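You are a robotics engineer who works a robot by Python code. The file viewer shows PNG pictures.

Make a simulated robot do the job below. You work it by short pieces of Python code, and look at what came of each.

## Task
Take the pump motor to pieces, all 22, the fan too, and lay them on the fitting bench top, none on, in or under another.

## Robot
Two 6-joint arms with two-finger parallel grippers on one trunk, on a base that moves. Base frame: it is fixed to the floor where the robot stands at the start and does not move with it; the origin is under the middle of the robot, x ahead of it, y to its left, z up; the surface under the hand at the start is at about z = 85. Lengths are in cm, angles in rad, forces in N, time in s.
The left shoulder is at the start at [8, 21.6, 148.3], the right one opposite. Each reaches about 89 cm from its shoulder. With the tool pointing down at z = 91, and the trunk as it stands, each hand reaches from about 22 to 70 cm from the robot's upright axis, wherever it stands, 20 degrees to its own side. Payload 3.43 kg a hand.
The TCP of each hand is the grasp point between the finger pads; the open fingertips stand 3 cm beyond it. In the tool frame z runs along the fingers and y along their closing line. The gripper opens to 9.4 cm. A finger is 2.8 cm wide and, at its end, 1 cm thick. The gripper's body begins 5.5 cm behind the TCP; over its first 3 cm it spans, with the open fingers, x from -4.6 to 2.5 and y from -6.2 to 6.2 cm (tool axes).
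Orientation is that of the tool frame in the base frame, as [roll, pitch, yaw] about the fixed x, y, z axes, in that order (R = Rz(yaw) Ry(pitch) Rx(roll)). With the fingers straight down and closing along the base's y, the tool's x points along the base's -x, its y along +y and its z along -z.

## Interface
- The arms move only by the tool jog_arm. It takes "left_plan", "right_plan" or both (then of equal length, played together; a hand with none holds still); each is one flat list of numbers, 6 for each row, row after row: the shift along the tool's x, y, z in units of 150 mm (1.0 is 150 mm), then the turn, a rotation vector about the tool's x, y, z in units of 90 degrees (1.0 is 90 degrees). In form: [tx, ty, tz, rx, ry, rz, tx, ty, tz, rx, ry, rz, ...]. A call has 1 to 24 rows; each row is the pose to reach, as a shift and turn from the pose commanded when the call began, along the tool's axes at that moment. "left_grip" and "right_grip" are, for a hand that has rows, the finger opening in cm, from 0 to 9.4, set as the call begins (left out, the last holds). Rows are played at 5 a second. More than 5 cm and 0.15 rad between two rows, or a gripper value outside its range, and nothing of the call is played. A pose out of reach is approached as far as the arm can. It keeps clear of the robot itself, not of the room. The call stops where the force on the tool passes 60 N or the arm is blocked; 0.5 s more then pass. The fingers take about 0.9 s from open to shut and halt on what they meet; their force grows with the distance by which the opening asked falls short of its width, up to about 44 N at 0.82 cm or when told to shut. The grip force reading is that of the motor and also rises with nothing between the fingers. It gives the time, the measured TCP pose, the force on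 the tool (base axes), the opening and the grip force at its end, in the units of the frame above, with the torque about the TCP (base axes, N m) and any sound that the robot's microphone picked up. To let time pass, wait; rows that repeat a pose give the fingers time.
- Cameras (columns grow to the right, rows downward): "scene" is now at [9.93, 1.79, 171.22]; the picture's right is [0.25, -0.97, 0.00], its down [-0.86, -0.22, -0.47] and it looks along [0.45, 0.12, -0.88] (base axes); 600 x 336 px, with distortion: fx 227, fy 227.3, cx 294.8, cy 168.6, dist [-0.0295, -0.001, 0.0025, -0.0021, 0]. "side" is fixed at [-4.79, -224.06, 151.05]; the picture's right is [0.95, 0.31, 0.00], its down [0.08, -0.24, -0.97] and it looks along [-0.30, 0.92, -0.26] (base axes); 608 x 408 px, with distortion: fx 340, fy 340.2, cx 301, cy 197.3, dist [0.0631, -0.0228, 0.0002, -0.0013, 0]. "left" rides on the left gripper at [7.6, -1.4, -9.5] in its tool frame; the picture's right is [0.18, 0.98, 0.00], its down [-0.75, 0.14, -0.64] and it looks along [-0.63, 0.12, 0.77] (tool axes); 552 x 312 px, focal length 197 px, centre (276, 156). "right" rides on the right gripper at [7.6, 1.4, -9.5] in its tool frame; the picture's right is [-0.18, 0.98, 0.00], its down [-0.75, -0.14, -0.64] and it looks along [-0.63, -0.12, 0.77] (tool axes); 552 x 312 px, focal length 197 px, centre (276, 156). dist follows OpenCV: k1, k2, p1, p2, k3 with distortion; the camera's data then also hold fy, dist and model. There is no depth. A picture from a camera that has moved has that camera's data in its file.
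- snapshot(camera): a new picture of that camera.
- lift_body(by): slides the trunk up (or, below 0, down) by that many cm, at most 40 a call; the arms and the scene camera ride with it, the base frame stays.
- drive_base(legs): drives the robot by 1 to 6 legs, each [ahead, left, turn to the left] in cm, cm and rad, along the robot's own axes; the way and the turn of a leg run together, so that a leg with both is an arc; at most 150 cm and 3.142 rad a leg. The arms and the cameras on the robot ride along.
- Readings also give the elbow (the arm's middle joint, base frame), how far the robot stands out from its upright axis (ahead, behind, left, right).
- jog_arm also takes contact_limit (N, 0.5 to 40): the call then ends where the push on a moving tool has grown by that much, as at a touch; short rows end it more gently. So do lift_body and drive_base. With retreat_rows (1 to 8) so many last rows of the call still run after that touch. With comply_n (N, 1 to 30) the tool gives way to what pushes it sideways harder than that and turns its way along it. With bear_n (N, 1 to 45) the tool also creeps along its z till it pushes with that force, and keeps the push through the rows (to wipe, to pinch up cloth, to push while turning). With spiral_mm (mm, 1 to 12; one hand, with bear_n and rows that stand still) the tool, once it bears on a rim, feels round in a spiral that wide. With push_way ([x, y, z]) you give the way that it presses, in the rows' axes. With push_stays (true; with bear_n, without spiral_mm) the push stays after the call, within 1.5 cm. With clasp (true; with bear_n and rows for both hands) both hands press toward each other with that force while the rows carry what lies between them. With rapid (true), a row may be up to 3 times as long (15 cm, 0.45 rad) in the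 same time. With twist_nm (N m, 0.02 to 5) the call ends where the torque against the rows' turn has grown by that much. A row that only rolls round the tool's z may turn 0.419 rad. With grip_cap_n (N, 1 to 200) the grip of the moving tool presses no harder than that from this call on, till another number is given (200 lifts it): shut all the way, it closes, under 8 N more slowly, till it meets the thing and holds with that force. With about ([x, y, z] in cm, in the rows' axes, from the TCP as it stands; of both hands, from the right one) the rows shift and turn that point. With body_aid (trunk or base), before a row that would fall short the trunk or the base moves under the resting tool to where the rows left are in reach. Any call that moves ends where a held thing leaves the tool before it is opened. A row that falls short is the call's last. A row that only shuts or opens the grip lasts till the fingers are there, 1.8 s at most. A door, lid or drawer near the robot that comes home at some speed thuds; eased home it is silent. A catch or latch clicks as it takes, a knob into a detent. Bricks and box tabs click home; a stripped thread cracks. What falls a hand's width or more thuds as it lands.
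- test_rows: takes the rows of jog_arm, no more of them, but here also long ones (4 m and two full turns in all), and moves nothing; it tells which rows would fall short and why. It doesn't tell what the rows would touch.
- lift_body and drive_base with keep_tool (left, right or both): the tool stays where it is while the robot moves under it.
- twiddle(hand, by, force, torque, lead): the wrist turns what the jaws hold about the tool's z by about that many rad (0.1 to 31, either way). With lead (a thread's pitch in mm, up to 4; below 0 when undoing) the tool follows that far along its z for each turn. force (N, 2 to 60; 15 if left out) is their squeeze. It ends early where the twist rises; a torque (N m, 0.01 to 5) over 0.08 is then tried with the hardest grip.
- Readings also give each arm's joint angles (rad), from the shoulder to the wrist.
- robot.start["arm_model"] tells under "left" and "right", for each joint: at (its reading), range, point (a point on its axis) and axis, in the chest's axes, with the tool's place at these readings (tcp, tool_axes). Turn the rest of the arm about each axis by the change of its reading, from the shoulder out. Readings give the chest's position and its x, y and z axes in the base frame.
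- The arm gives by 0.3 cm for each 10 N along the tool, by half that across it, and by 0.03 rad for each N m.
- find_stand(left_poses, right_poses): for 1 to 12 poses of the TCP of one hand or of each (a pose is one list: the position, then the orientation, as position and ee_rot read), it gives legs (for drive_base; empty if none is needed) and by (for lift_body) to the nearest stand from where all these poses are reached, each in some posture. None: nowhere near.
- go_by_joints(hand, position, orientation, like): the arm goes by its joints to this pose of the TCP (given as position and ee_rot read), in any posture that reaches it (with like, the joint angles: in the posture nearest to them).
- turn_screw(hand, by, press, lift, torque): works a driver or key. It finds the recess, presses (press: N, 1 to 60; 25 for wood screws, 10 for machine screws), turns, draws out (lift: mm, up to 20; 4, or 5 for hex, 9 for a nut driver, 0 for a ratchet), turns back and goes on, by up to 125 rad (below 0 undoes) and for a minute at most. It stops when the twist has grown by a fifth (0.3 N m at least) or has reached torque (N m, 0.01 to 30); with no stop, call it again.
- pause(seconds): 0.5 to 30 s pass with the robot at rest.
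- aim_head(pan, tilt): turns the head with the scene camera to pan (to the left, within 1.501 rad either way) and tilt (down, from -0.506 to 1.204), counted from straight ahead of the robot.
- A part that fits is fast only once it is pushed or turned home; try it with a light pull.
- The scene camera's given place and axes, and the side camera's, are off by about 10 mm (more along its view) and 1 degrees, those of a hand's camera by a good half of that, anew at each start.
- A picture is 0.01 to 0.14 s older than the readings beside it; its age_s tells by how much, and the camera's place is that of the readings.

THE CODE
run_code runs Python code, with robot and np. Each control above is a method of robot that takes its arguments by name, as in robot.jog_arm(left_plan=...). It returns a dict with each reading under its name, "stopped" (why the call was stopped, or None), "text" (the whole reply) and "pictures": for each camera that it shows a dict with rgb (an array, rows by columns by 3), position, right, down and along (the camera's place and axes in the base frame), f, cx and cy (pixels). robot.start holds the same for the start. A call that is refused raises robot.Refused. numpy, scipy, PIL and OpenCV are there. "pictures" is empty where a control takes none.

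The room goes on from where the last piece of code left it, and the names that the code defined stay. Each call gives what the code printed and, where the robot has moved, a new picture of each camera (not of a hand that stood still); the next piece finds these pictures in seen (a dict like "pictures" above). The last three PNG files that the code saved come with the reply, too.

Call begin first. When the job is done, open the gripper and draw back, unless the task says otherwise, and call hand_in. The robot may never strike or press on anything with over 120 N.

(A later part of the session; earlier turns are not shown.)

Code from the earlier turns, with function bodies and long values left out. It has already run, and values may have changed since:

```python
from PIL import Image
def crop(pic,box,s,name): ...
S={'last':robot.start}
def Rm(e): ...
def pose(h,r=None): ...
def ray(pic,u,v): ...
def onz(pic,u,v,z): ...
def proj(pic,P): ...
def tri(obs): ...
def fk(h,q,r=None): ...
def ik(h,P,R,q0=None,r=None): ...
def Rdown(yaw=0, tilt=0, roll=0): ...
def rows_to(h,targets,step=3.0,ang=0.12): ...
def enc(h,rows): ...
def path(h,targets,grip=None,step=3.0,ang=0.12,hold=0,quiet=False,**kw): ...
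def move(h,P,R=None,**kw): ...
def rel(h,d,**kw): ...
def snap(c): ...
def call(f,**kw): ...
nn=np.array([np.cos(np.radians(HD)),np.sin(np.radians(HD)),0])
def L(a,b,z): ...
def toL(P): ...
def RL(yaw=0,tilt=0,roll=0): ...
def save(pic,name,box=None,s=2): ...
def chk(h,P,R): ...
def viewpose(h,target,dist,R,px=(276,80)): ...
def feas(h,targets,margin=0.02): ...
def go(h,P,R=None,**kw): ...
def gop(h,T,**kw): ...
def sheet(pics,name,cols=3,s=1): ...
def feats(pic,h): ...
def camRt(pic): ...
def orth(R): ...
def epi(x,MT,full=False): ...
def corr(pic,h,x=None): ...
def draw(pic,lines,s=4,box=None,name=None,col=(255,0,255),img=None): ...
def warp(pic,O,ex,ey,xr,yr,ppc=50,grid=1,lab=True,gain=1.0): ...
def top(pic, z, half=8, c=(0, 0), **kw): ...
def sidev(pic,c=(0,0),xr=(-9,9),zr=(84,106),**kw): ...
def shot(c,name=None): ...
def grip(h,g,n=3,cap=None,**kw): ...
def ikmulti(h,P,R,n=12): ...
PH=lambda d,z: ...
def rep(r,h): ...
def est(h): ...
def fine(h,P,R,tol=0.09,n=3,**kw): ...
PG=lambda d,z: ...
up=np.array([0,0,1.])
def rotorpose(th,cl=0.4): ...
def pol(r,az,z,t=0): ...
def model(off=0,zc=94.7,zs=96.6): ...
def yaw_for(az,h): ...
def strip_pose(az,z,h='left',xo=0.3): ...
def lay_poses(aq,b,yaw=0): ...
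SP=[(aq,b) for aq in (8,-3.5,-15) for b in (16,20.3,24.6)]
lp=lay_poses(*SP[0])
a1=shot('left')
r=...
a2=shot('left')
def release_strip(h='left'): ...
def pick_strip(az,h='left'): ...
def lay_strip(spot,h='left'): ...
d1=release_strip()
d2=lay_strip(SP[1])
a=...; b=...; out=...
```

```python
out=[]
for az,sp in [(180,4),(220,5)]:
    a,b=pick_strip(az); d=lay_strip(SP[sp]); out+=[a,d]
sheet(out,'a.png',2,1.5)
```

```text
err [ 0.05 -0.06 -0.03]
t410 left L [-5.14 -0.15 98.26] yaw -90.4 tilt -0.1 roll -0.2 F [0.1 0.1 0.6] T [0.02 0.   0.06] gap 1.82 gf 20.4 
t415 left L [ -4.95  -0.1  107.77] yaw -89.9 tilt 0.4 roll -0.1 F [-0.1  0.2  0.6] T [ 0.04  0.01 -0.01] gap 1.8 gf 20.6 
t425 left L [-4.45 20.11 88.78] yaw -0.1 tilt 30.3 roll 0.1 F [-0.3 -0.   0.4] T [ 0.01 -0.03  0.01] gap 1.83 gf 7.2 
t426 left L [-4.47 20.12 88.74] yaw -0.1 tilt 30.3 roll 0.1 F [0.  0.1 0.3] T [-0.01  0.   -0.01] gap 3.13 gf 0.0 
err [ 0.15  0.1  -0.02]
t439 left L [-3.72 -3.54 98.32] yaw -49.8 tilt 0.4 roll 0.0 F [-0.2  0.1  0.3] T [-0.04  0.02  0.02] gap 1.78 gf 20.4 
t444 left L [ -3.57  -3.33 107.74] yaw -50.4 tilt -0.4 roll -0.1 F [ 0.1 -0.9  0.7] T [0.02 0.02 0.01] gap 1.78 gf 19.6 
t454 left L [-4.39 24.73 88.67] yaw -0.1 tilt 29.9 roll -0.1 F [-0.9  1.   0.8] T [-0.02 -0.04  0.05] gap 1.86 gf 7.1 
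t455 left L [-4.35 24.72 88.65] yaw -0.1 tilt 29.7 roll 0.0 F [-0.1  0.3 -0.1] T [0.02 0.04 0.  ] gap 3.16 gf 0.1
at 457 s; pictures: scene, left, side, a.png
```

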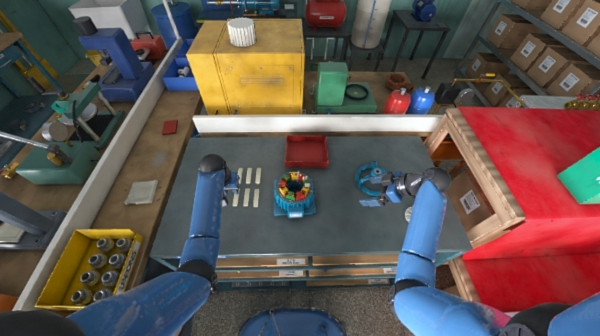

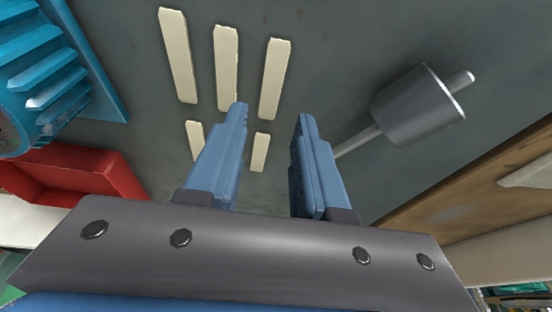

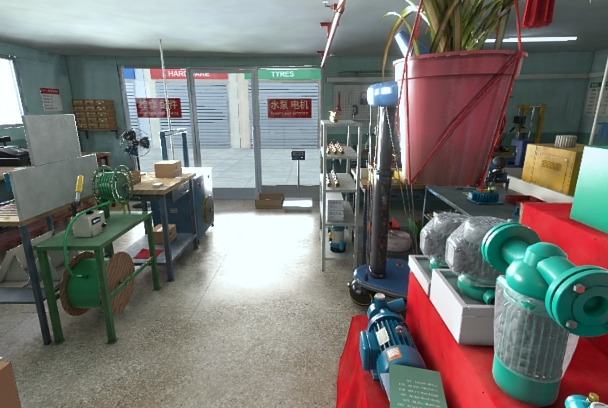

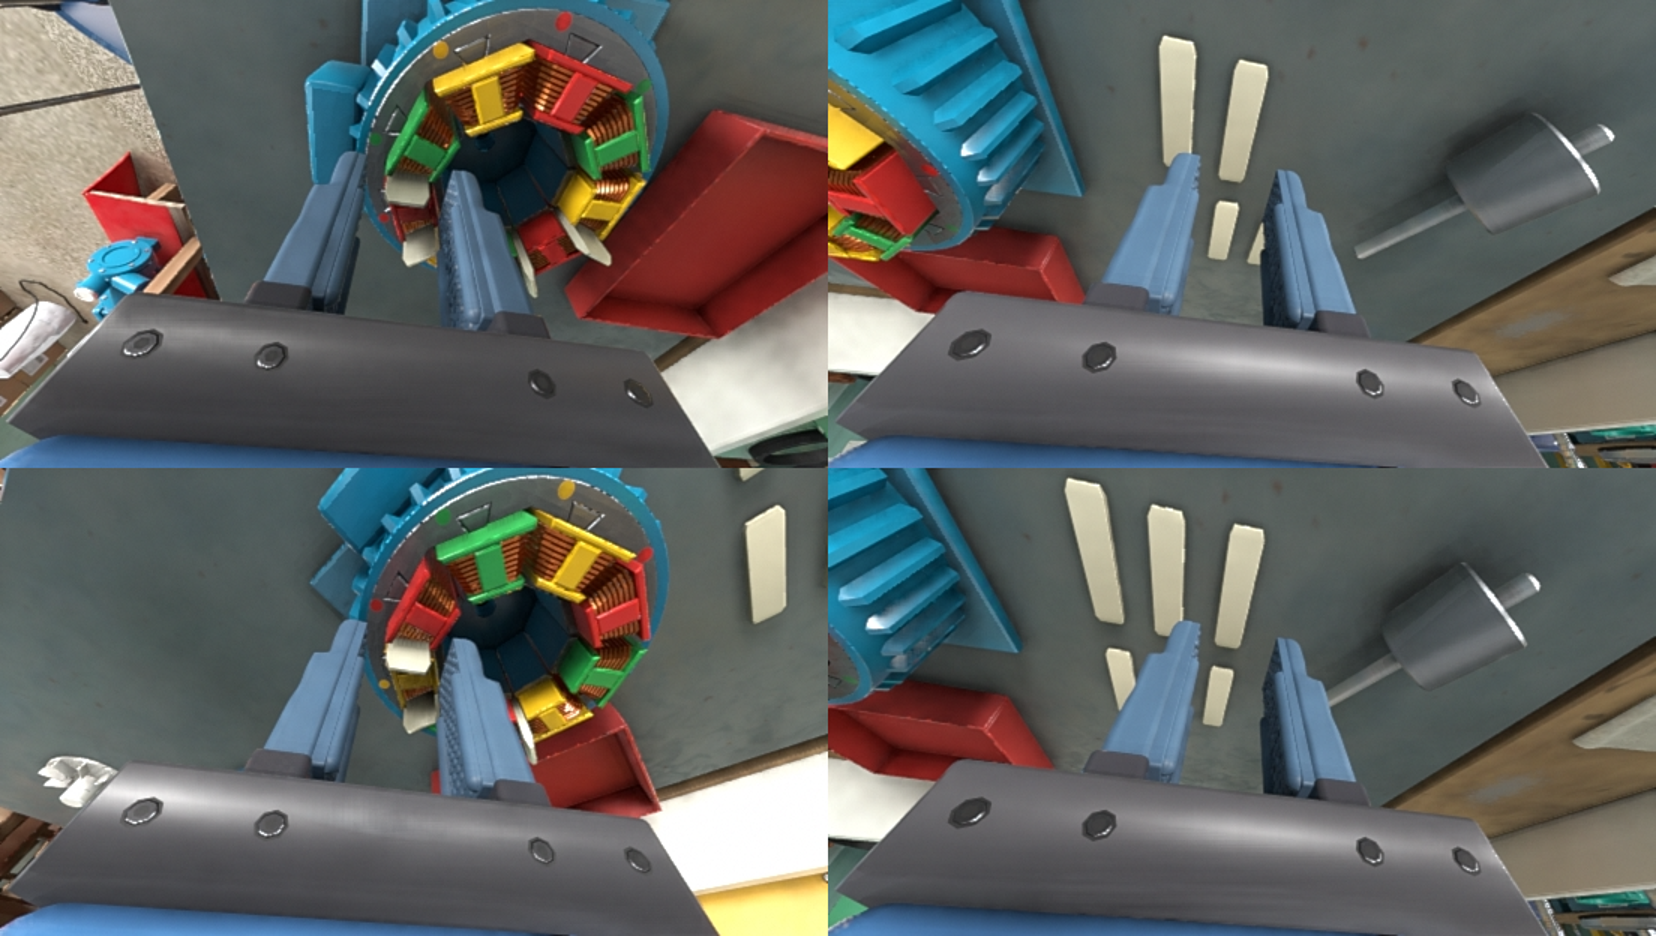

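```python
go('left',L(-2,22,101),RL(0,12),quiet=True)
r=call('lift_body',by=-3); print(r['trunk travel left (down, up)'])
out=[]
for az,sp in [(260,6),(300,7),(340,8)]:
    a,b=pick_strip(az); d=lay_strip(SP[sp]); out+=[a,d]
sheet(out,'a.png',2,1.5)
```

```text
[-78.7, 5.3]
err [-0.07  0.05 -0.06]
t469 left L [-0.49 -5.07 98.22] yaw -9.7 tilt 0.1 roll -0.0 F [-0.1  0.   0.5] T [-0.    0.05  0.01] gap 1.82 gf 20.0 
t474 left L [ -0.71  -4.93 107.83] yaw -10.2 tilt -0.2 roll -0.0 F [ 0.6 -0.4  0.3] T [ 0.02 -0.01  0.01] gap 1.82 gf 20.7 
t482 left L [-15.84  15.83  88.46] yaw -0.2 tilt 30.1 roll -0.0 F [-0.1 -1.   0.1] T [-0.   -0.05 -0.02] gap 1.87 gf 7.3 
t483 left L [-15.84  15.83  88.42] yaw -0.2 tilt 30.1 roll -0.0 F [-0.1  0.2  0.5] T [0.   0.01 0.04] gap 3.16 gf 0.1 
err [ 0.01 -0.03 -0.01]
t496 left L [ 2.76 -4.23 98.21] yaw 29.7 tilt 0.1 roll 0.1 F [ 0.  -0.   0.1] T [-0.01 -0.01  0.  ] gap 1.8 gf 20.4 
t501 left L [  2.84  -4.22 107.83] yaw 30.2 tilt 0.1 roll -0.1 F [-0.2 -0.3 -0.3] T [ 0.   -0.03 -0.03] gap 1.8 gf 20.0 
t510 left L [-15.9   20.33  88.44] yaw -0.1 tilt 29.8 roll 0.1 F [-0.4  0.   0.4] T [-0.   -0.04  0.01] gap 1.86 gf 6.6 
t511 left L [-15.89  20.33  88.41] yaw -0.2 tilt 29.7 roll 0.1 F [0.1 0.2 0.4] T [-0.01 -0.01  0.  ] gap 3.27 gf 0.1 
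err [0.05 0.01 0.07]
t524 left L [ 4.57 -2.17 98.21] yaw -109.7 tilt -0.1 roll -0.1 F [0.  0.2 0.7] T [ 0.07 -0.02  0.03] gap 1.81 gf 20.7 
t529 left L [  4.51  -1.97 107.79] yaw -110.1 tilt -0.0 roll 0.1 F [ 0.2  0.2 -0.2] T [-0.02 -0.01  0.  ] gap 1.81 gf 20.1 
t542 left L [-15.73  24.6   88.28] yaw 0.2 tilt 29.7 roll 0.2 F [0.4 0.3 0.3] T [ 0.03 -0.04  0.02] gap 1.84 gf 6.6 
t543 left L [-15.84  24.69  88.4 ] yaw 0.1 tilt 29.7 roll 0.3 F [0.1 0.1 0.3] T [-0.   -0.04 -0.03] gap 3.26 gf 0.0
at 545 s; pictures: scene, right, left, side, a.png
```

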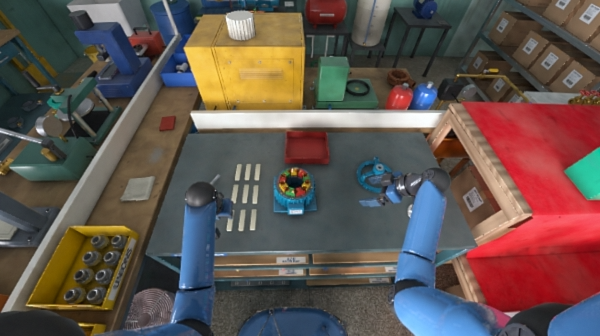

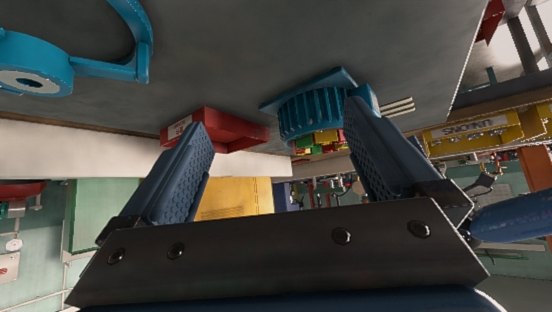

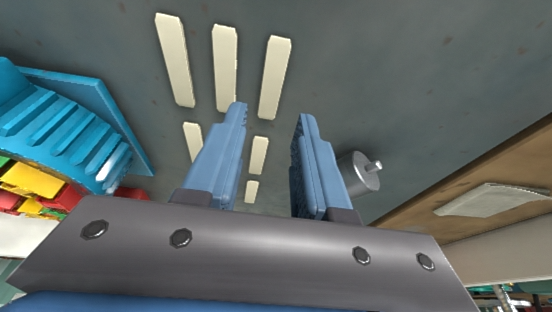

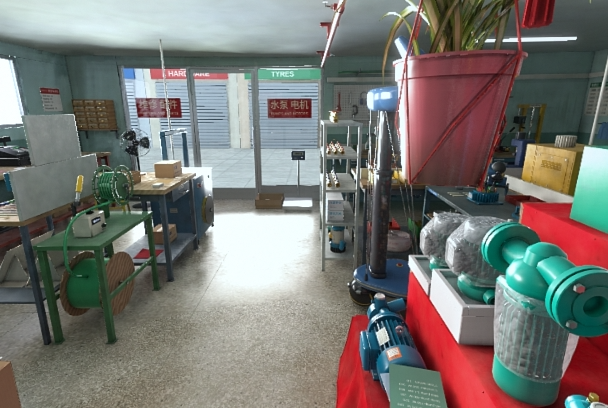

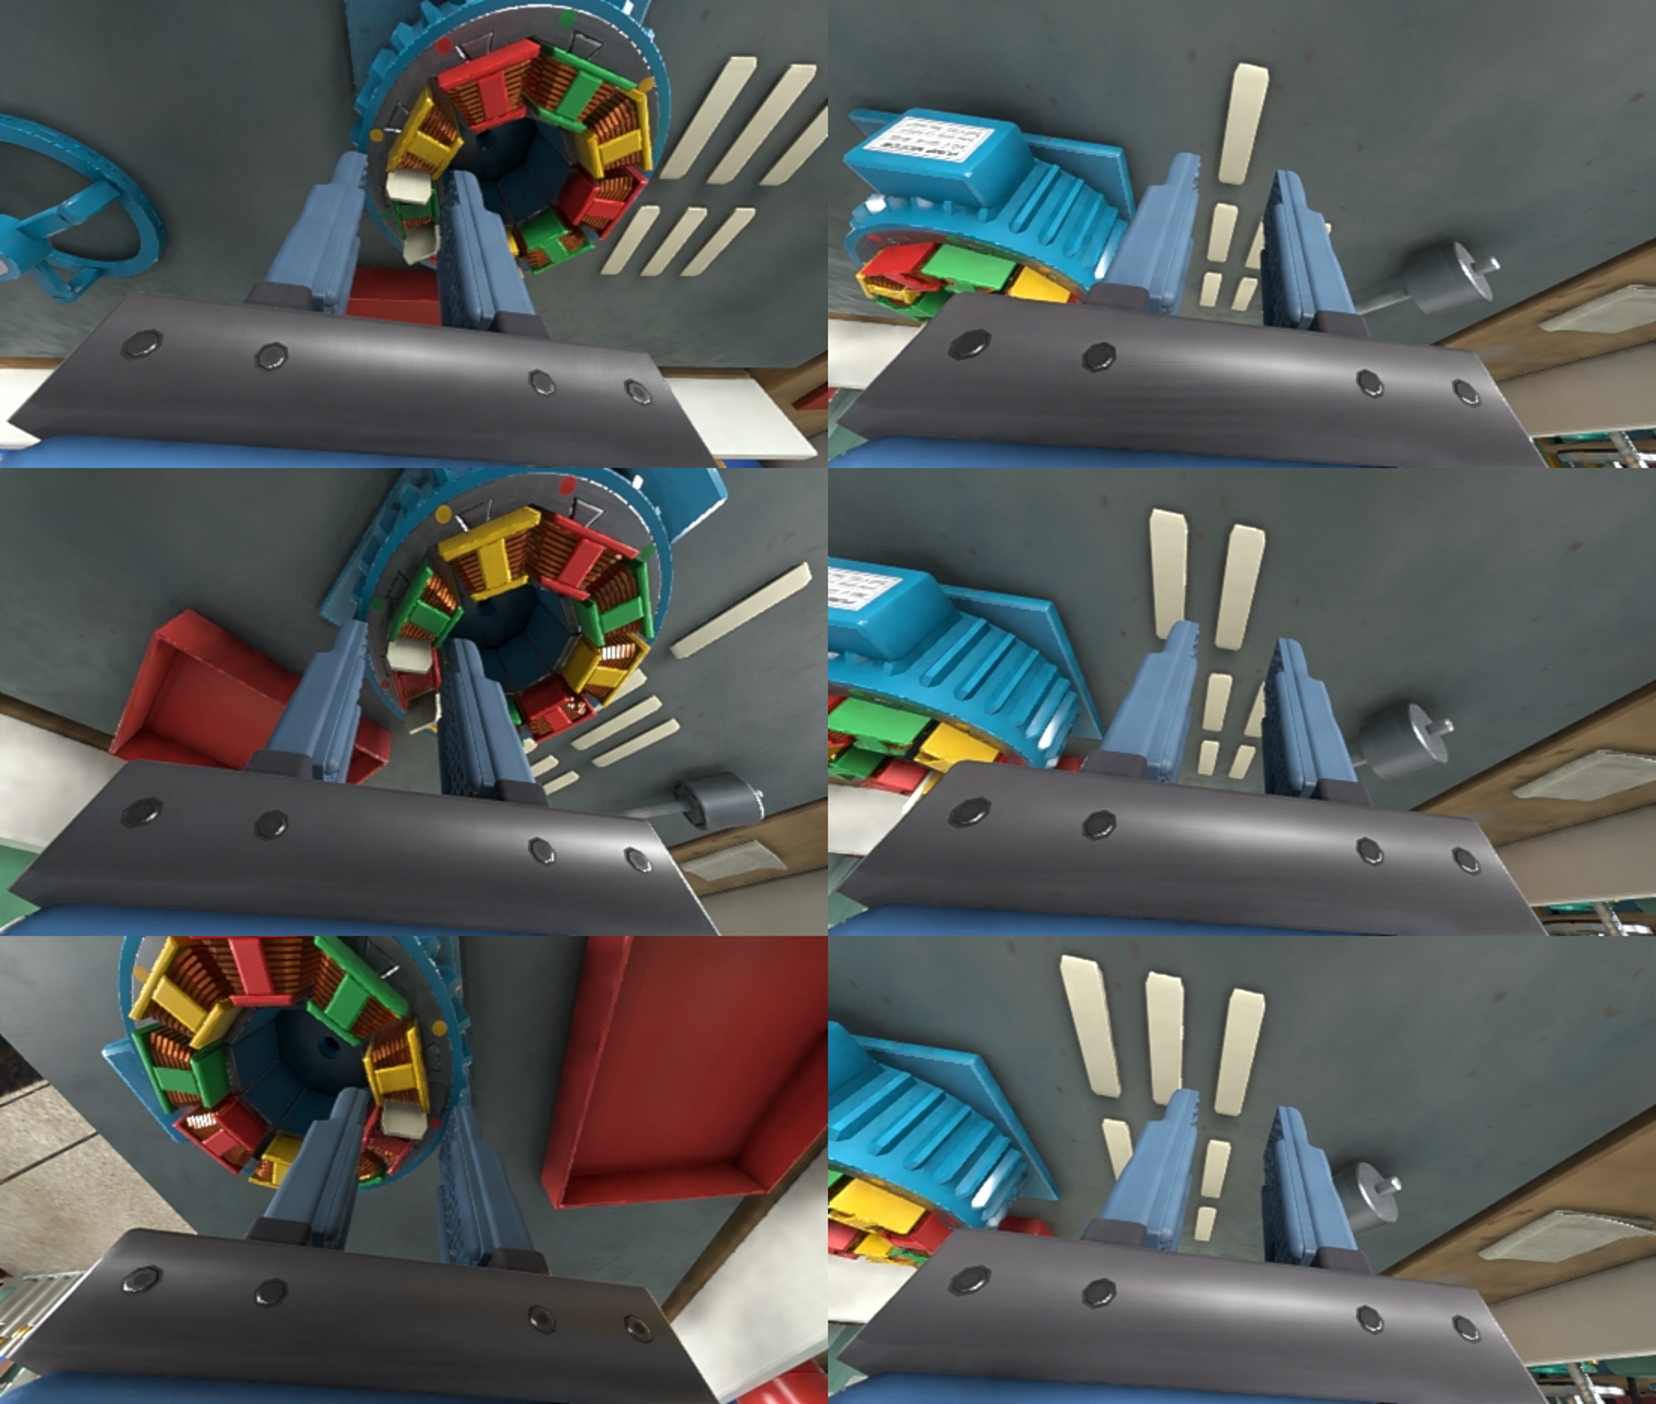

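```python
RW=RL(-75,30); PW=viewpose('left',L(0,-3,95),29,RW,(276,110)); print(toL(PW))
gop('left',[(L(-8,22,103),RL(-30,25)),(PW,RW)],grip=9.4)
RC=4.7
def coil_pose(az,z,t=0,h='right',yaw=None):
    R=RL(yaw_for(az,h) if yaw is None else yaw,0); return pol(RC,az,z,t),R
az=280
P,R=coil_pose(az,100)
gop('right',[(L(-3,-16,104),RL(25,10)),(P+1.5*up,R),(P,R)],grip=3.8,quiet=True); print(fine('right',P,R))
b0=shot('right')
P,R=coil_pose(az,96.4); r=go('right',P,R,step=0.4,hold=1,contact_limit=3); print(fine('right',P,R,contact_limit=3))
a=shot('left'); b=shot('right')
def cmodel(zc=95.0,ri=3.55,ro=5.85):
    ln=[]
    for k in range(9):
        az=40*k; ln+= [[pol(ro,az,zc,-1.85),pol(ro,az,zc,1.85)],[pol(ri,az,zc,-1.1),pol(ri,az,zc,1.1)]]
    return ln
sheet([draw(b,cmodel(),5,(200,10,380,170),img=(255*(b['rgb']/255.)**0.7).astype(np.uint8)),sidev(a,c=toL(pol(3.5,az,0))[:2],xr=(-8,8),zr=(88,104),gain=1.3)],'a.png',2) if False else None
draw(b,cmodel(),6,(200,10,380,170),'a.png',img=(255*(b['rgb']/255.)**0.7).astype(np.uint8))
Image.fromarray(sidev(a,c=toL(pol(3.5,az,0))[:2],xr=(-8,8),zr=(88,104),gain=1.3,ppc=60)).save('b.png')
```

```text
[ -4.31   9.04 106.61]
t548 left L [ -4.3    9.04 106.62] yaw -75.2 tilt 30.0 roll 0.0 F [ 0.3  0.  -0.2] T [-0.04  0.   -0.01] gap 9.37 gf 0.1 
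[ 0.   -0.02 -0.01]
t554 right L [ 0.87 -4.83 96.3 ] yaw 9.7 tilt -0.1 roll -0.1 F [ 0.1 -0.   0.2] T [-0.01 -0.01 -0.01] gap 3.83 gf 0.0 
[-0.06  0.17 -0.15]
at 556 s; pictures: scene, right, left, side, a.png, b.png
```

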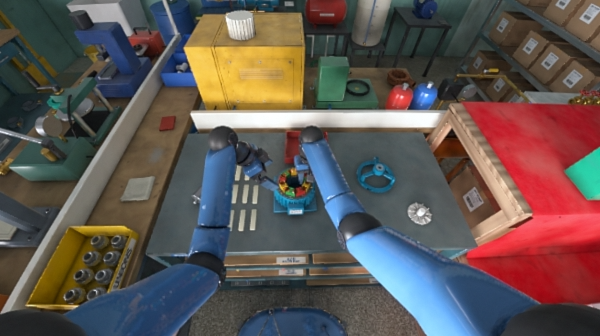

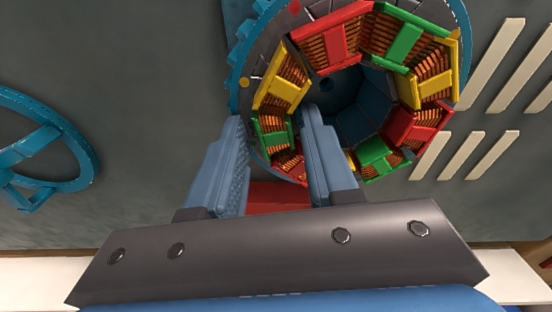

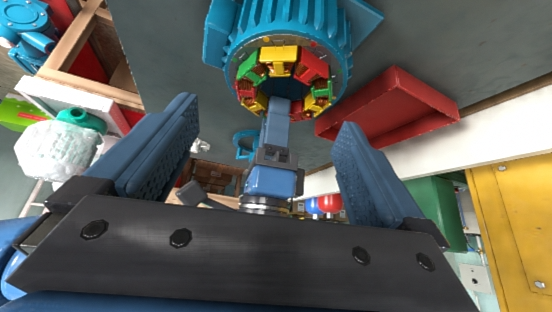

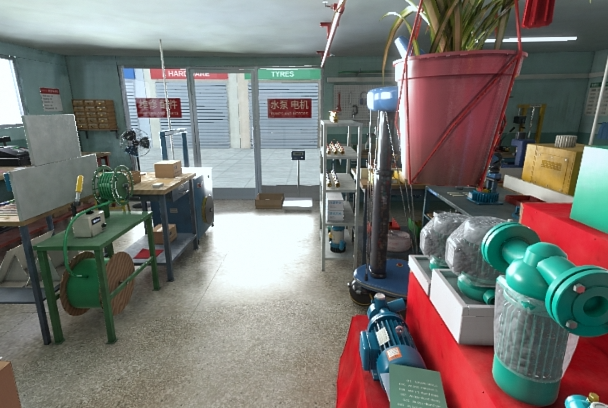

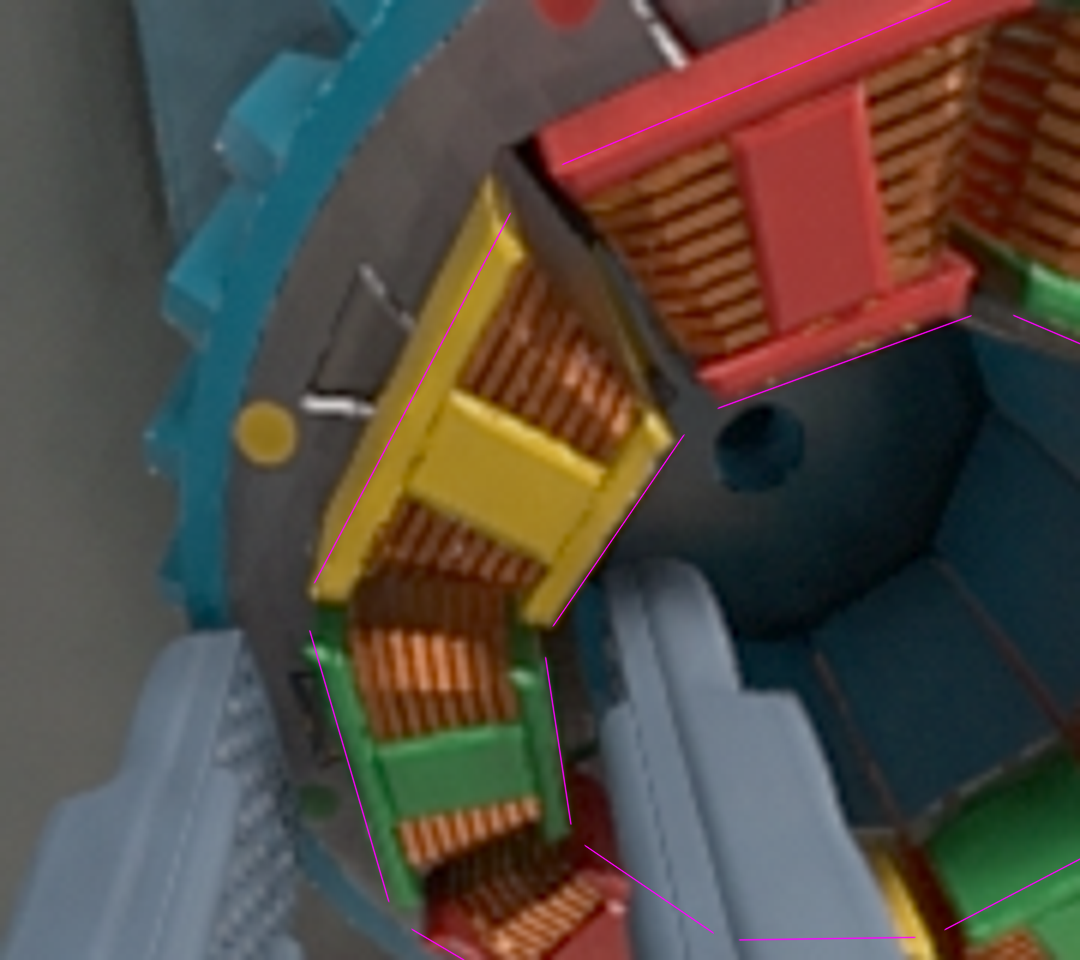

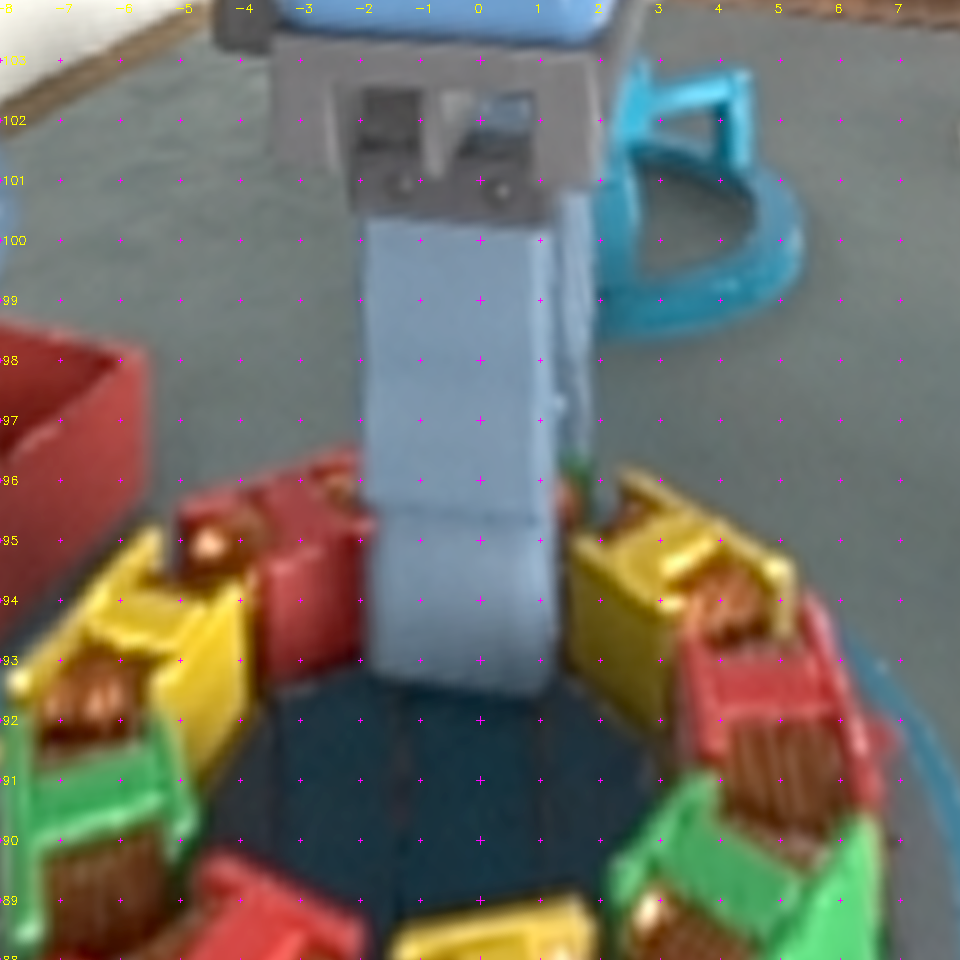

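```python
RC=4.73
P,R=coil_pose(az,96.4); print(fine('right',P,R,tol=0.1,n=4,contact_limit=3))
r=grip('right',0,n=6,cap=30)
b=shot('right'); print(toL(b['tcp'][0]),toL(P))
for i in range(3):
    r=rel('right',[0,0,0.3],step=0.15,hold=3,contact_limit=10)
    if r['stopped'] or 'pop' in r['text']: break
a=shot('left'); b2=shot('right')
gam=lambda p_,g=0.7:(255*(p_['rgb']/255.)**g).astype(np.uint8)
sheet([draw(x_,[],6,(210,50,340,180),img=gam(x_)) for x_ in (b,b2)],'a.png',2)
Image.fromarray(sidev(a,c=toL(pol(3.5,az,0))[:2],xr=(-8,8),zr=(88,104),gain=1.3,ppc=50)).save('b.png')
```

```text
[-0.03 -0.12  0.09]
t560 right L [ 0.94 -4.57 96.35] yaw 10.3 tilt 0.3 roll -0.3 F [ 1.4 -0.   0.5] T [ 0.04 -0.05  0.01] gap 2.15 gf 29.4 
[ 0.91 -4.55 96.38] [ 0.82 -4.66 96.4 ]
t562 right L [ 0.75 -4.64 96.28] yaw 10.3 tilt 0.3 roll -0.3 F [ 3.1  0.4 -3.8] T [ 0.04 -0.08  0.06] gap 2.15 gf 29.5 
t563 right L [ 0.9  -4.54 96.81] yaw 10.3 tilt 0.3 roll -0.3 F [ 2.7  0.1 -3.2] T [ 0.06 -0.07  0.09] gap 2.15 gf 29.9 
t564 right L [ 0.98 -4.5  97.  ] yaw 10.0 tilt 0.2 roll -0.3 F [ 2.7  0.3 -3.4] T [ 0.02 -0.12  0.09] gap 2.15 gf 29.3
at 564 s; pictures: scene, right, side, a.png, b.png
```

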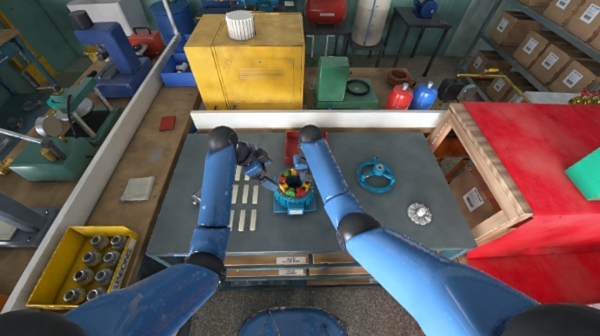

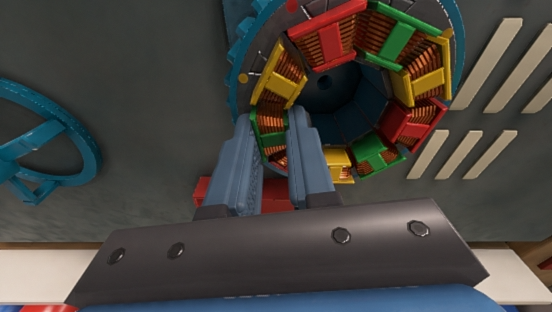

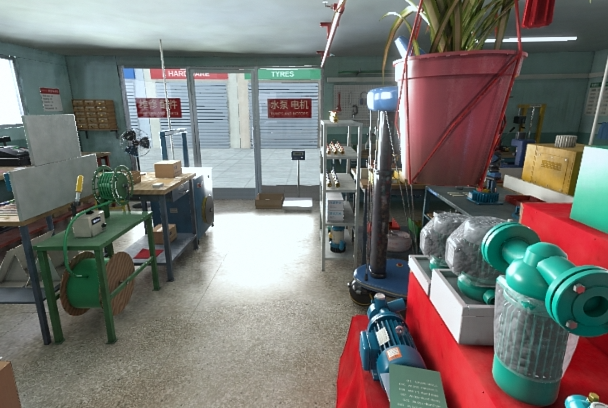

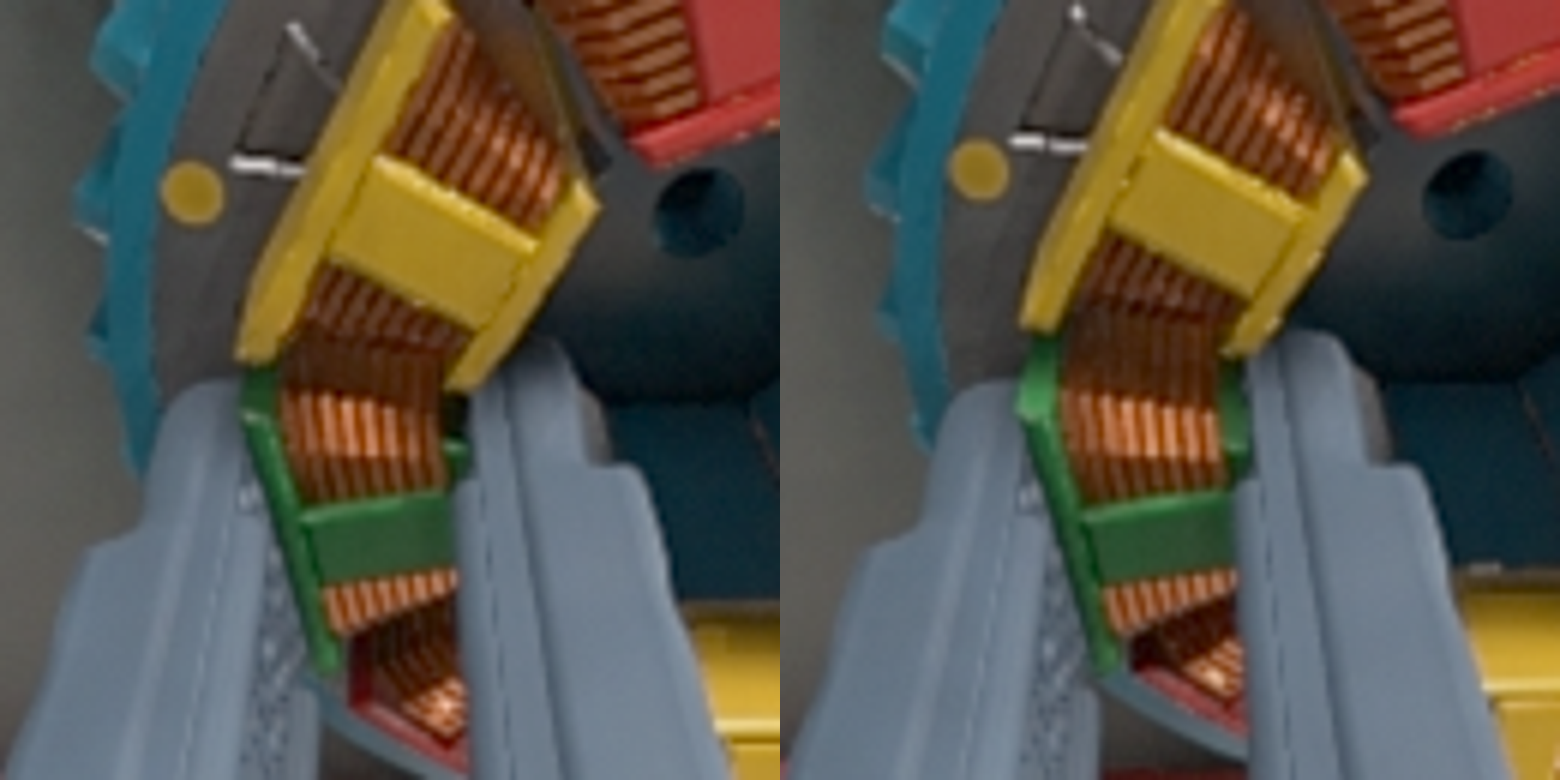

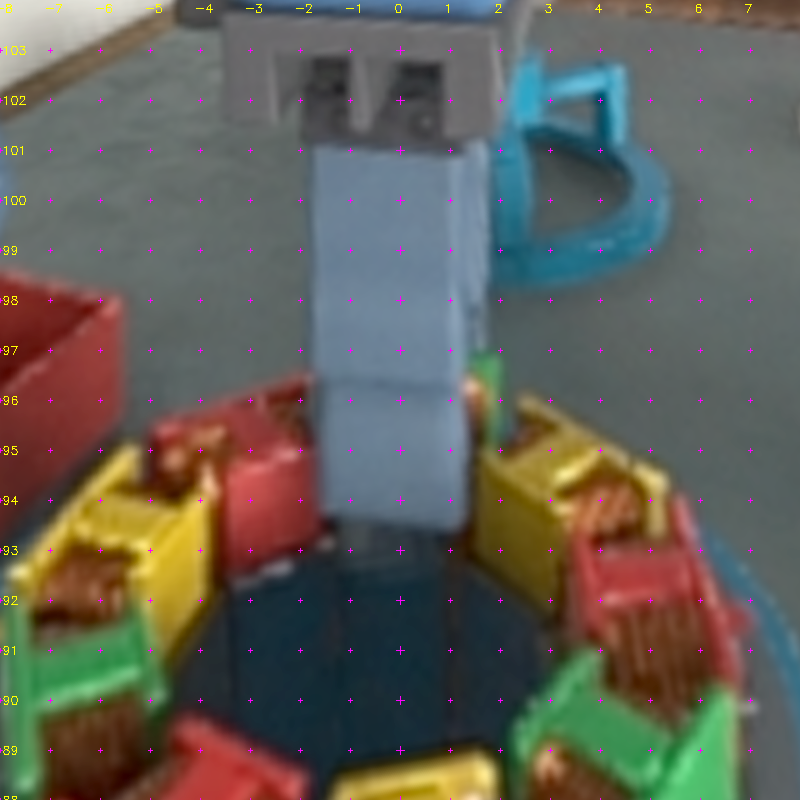

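```python
def pull(h,dz,steps,lim=8,verbose=True):
    for s_ in steps:
        r=S['last']; F=np.array(r.get(h+'_mean force',r[h+'_contact_force'])); lat=np.array([F[0],F[1],0])
        d=lat/70 if np.linalg.norm(lat)>1.0 else np.zeros(3)
        r=rel(h,d+np.array([0,0,s_]),step=0.4,hold=3,contact_limit=lim,quiet=not verbose)
        if r['stopped']: return r
    return r
r=pull('right',0,[1,1.5,2,2,2,1.5])
a=shot('left'); b=shot('right')
Image.fromarray(sidev(a,c=toL(pol(4.7,az,0))[:2],xr=(-8,8),zr=(90,108),gain=1.3,ppc=55)).save('b.png')
draw(b,[],5,(200,0,380,180),'a.png',img=gam(b))
```

```text
t565 right L [ 0.82 -4.57 98.25] yaw 9.9 tilt 0.3 roll -0.3 F [ 1.6  0.2 -3.1] T [ 0.04 -0.08  0.04] gap 2.15 gf 29.6 
t567 right L [ 0.88 -4.61 99.68] yaw 9.8 tilt -0.1 roll -0.3 F [-0.9  0.2 -2.5] T [0.01 0.08 0.01] gap 2.15 gf 29.6 
t569 right L [  0.75  -4.56 101.58] yaw 9.8 tilt -0.0 roll -0.3 F [-0.1  0.2 -2.1] T [ 0.01 -0.    0.  ] gap 2.15 gf 29.3 
t570 right L [  0.97  -4.67 103.61] yaw 9.8 tilt -0.0 roll -0.3 F [-0.1  0.1 -2.3] T [ 0.01 -0.01 -0.03] gap 2.15 gf 29.4 
t572 right L [  0.94  -4.55 105.68] yaw 9.8 tilt -0.0 roll -0.3 F [-0.1  0.2 -2.2] T [-0.01  0.    0.  ] gap 2.15 gf 29.7 
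t574 right L [  0.93  -4.62 107.22] yaw 9.8 tilt -0.0 roll -0.3 F [-0.1 -0.2 -2.2] T [ 0.01 -0.   -0.02] gap 2.15 gf 29.3
at 574 s; pictures: scene, right, side, b.png, a.png
```

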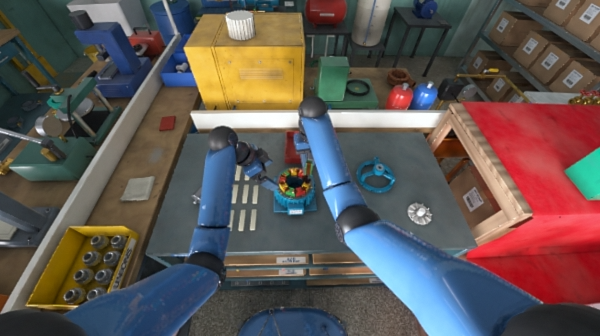

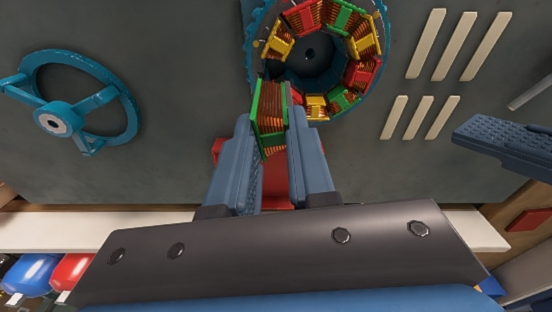

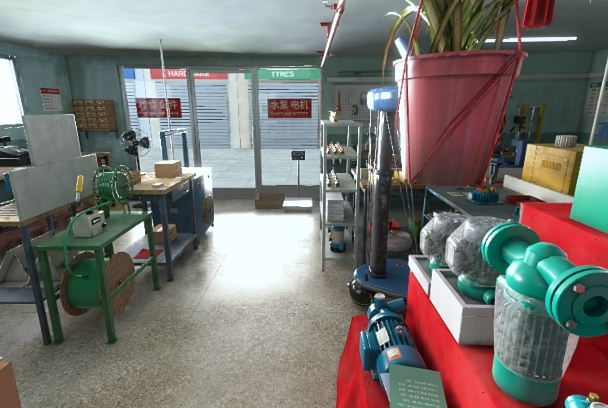

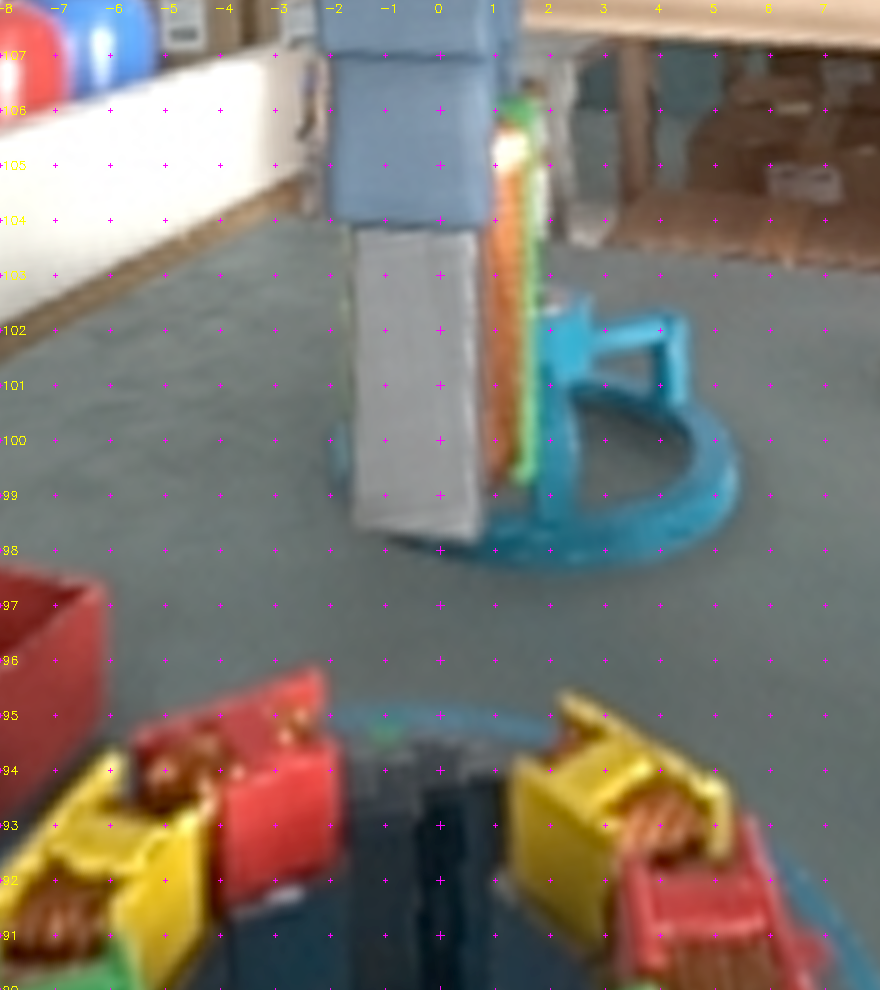

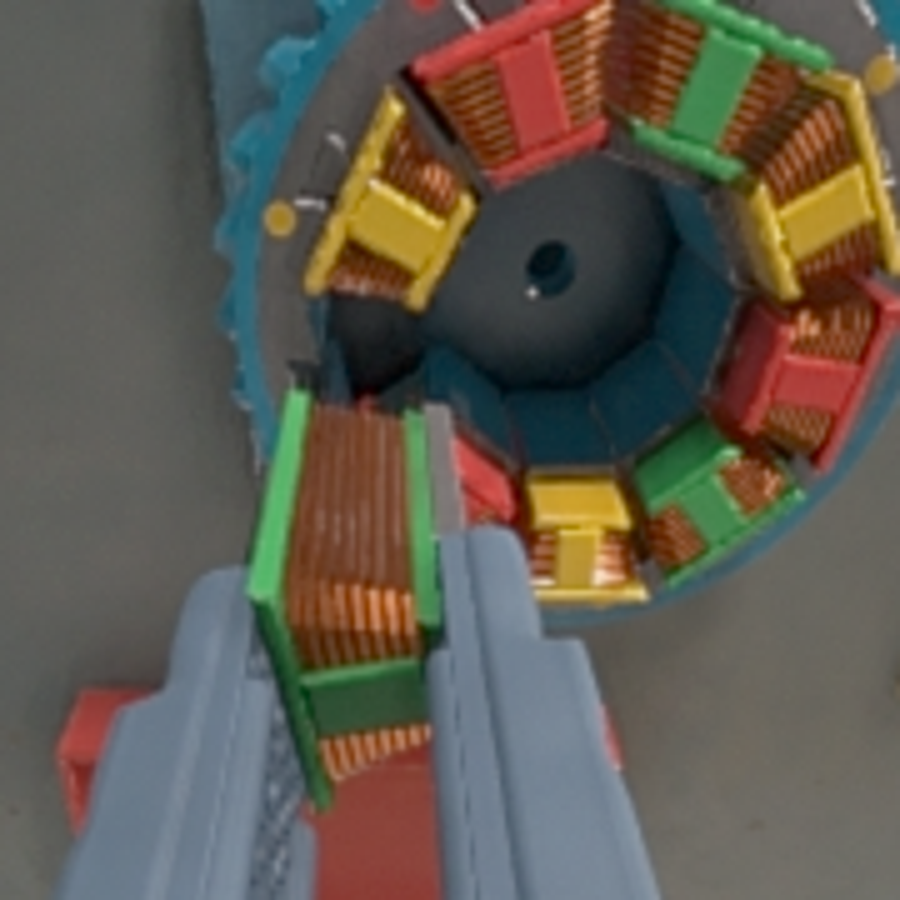

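```python
go('right',L(0.9,-4.6,107.3),RL(-75,0),ang=0.1,hold=2)
a=shot('left')
Image.fromarray(sidev(a,c=(0.9,-4.6),xr=(-5,5),zr=(96,108),gain=1.3,ppc=80)).save('b.png')
```

```text
t578 right L [  0.81  -4.58 107.15] yaw -75.0 tilt -0.1 roll -0.1 F [-0.   0.1 -2.6] T [ 0.01  0.01 -0.03] gap 2.15 gf 29.2
at 578 s; pictures: scene, right, side, b.png
```

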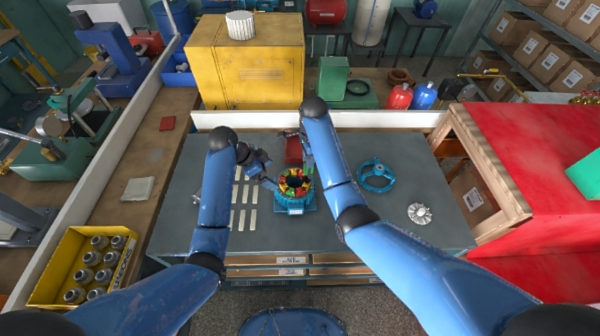

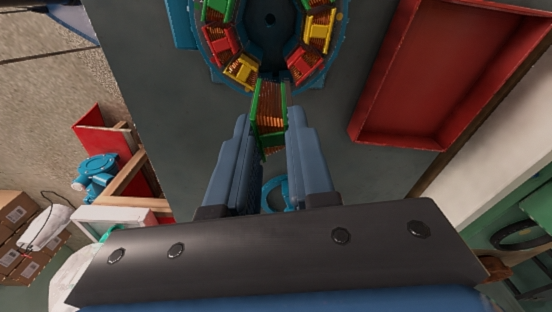

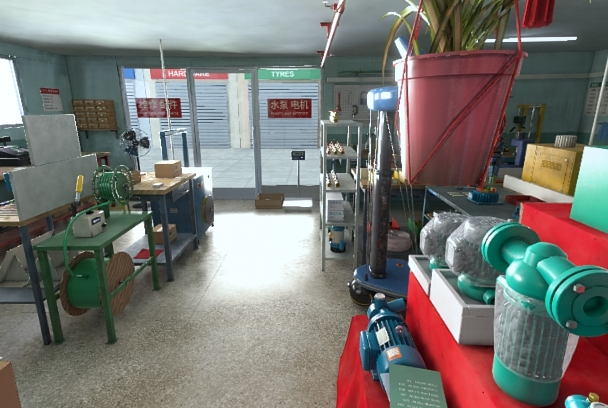

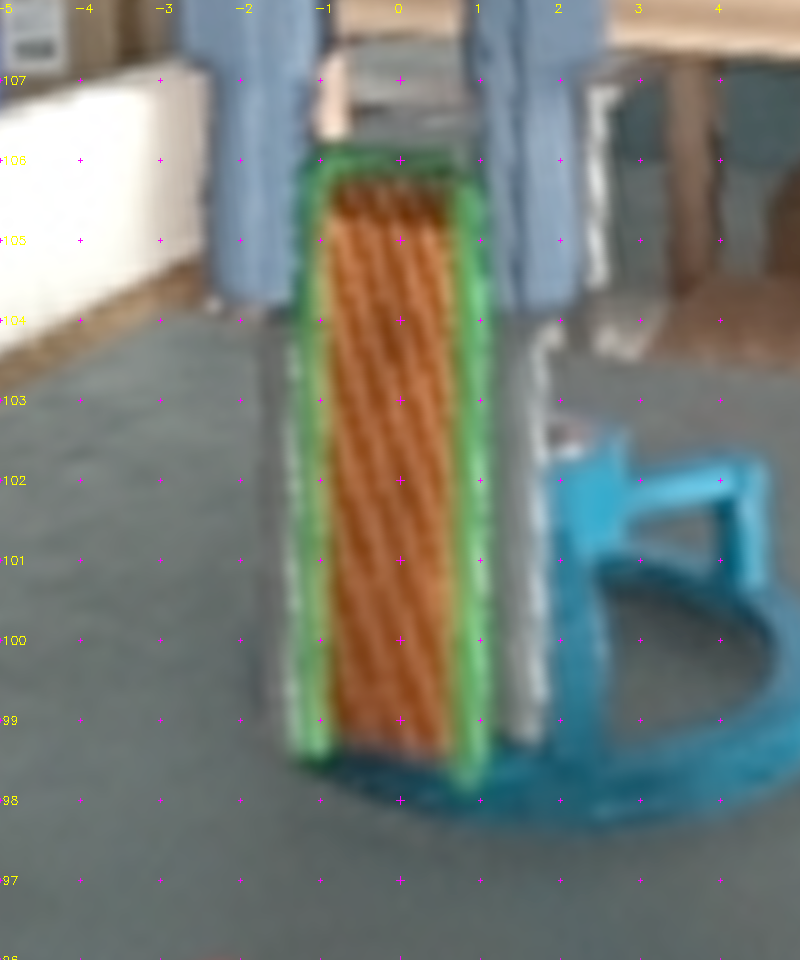

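```python
CP=[(a_,b_) for a_ in (-4,-10.5,-17) for b_ in (-29.5,-22.5,-15.5)]
def trunk(to):
    upl=S['last']['trunk travel left (down, up)'][1]; by=upl+to
    if abs(by)>0.7: call('lift_body',by=float(by))
def place_coil(spot,h='right'):
    R=RL(0,0); P=L(*spot,0)
    z0=pose(h)[0][2]
    gop(h,[(L(0,-14,min(z0,107)),R),(L(max(spot[0],-8),spot[1],103.3),R),(P+101.5*up,R),(P+94.6*up,R)],step=2.5,ang=0.1,hold=1,quiet=True)
    fine(h,P+94.2*up,R,tol=0.2,n=2,contact_limit=3)
    r=rel(h,[0,0,-1.8],step=0.15,contact_limit=2.5)
    if not r['stopped']: raise RuntimeError('no touch')
    for i in range(5):
        r=call('pause',seconds=0.6); fz=r.get(h+'_mean force',r[h+'_contact_force'])[2]
        if fz>-0.9: break
        rel(h,[0,0,-0.07],hold=1,quiet=True)
    print('fz',fz,i)
    grip(h,3.9,n=4)
    r=rel(h,[0,0,3],step=0.75,quiet=True,contact_limit=3)
    if r['stopped']: raise RuntimeError('snag')
    move(h,P+101.3*up,R,quiet=True,hold=1)
    return shot(h)
trunk(-0.6)
d=place_coil(CP[0])
draw(d,[],4,(150,0,400,200),'a.png',img=gam(d))
```

```text
t588 right L [ -4.02 -29.64  93.39] yaw -0.0 tilt 0.1 roll 0.2 F [-0.4 -0.3 -2.4] T [-0.02 -0.    0.02] gap 2.15 gf 29.4 stopped in row 8 (right hand): TOUCH
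fz 0.55 2
t592 right L [ -4.17 -29.66  93.28] yaw 0.0 tilt 0.1 roll 0.2 F [-0.   0.1  0.8] T [ 0.02 -0.01 -0.01] gap 3.85 gf 0.0
at 595 s; pictures: scene, right, left, side, a.png
```

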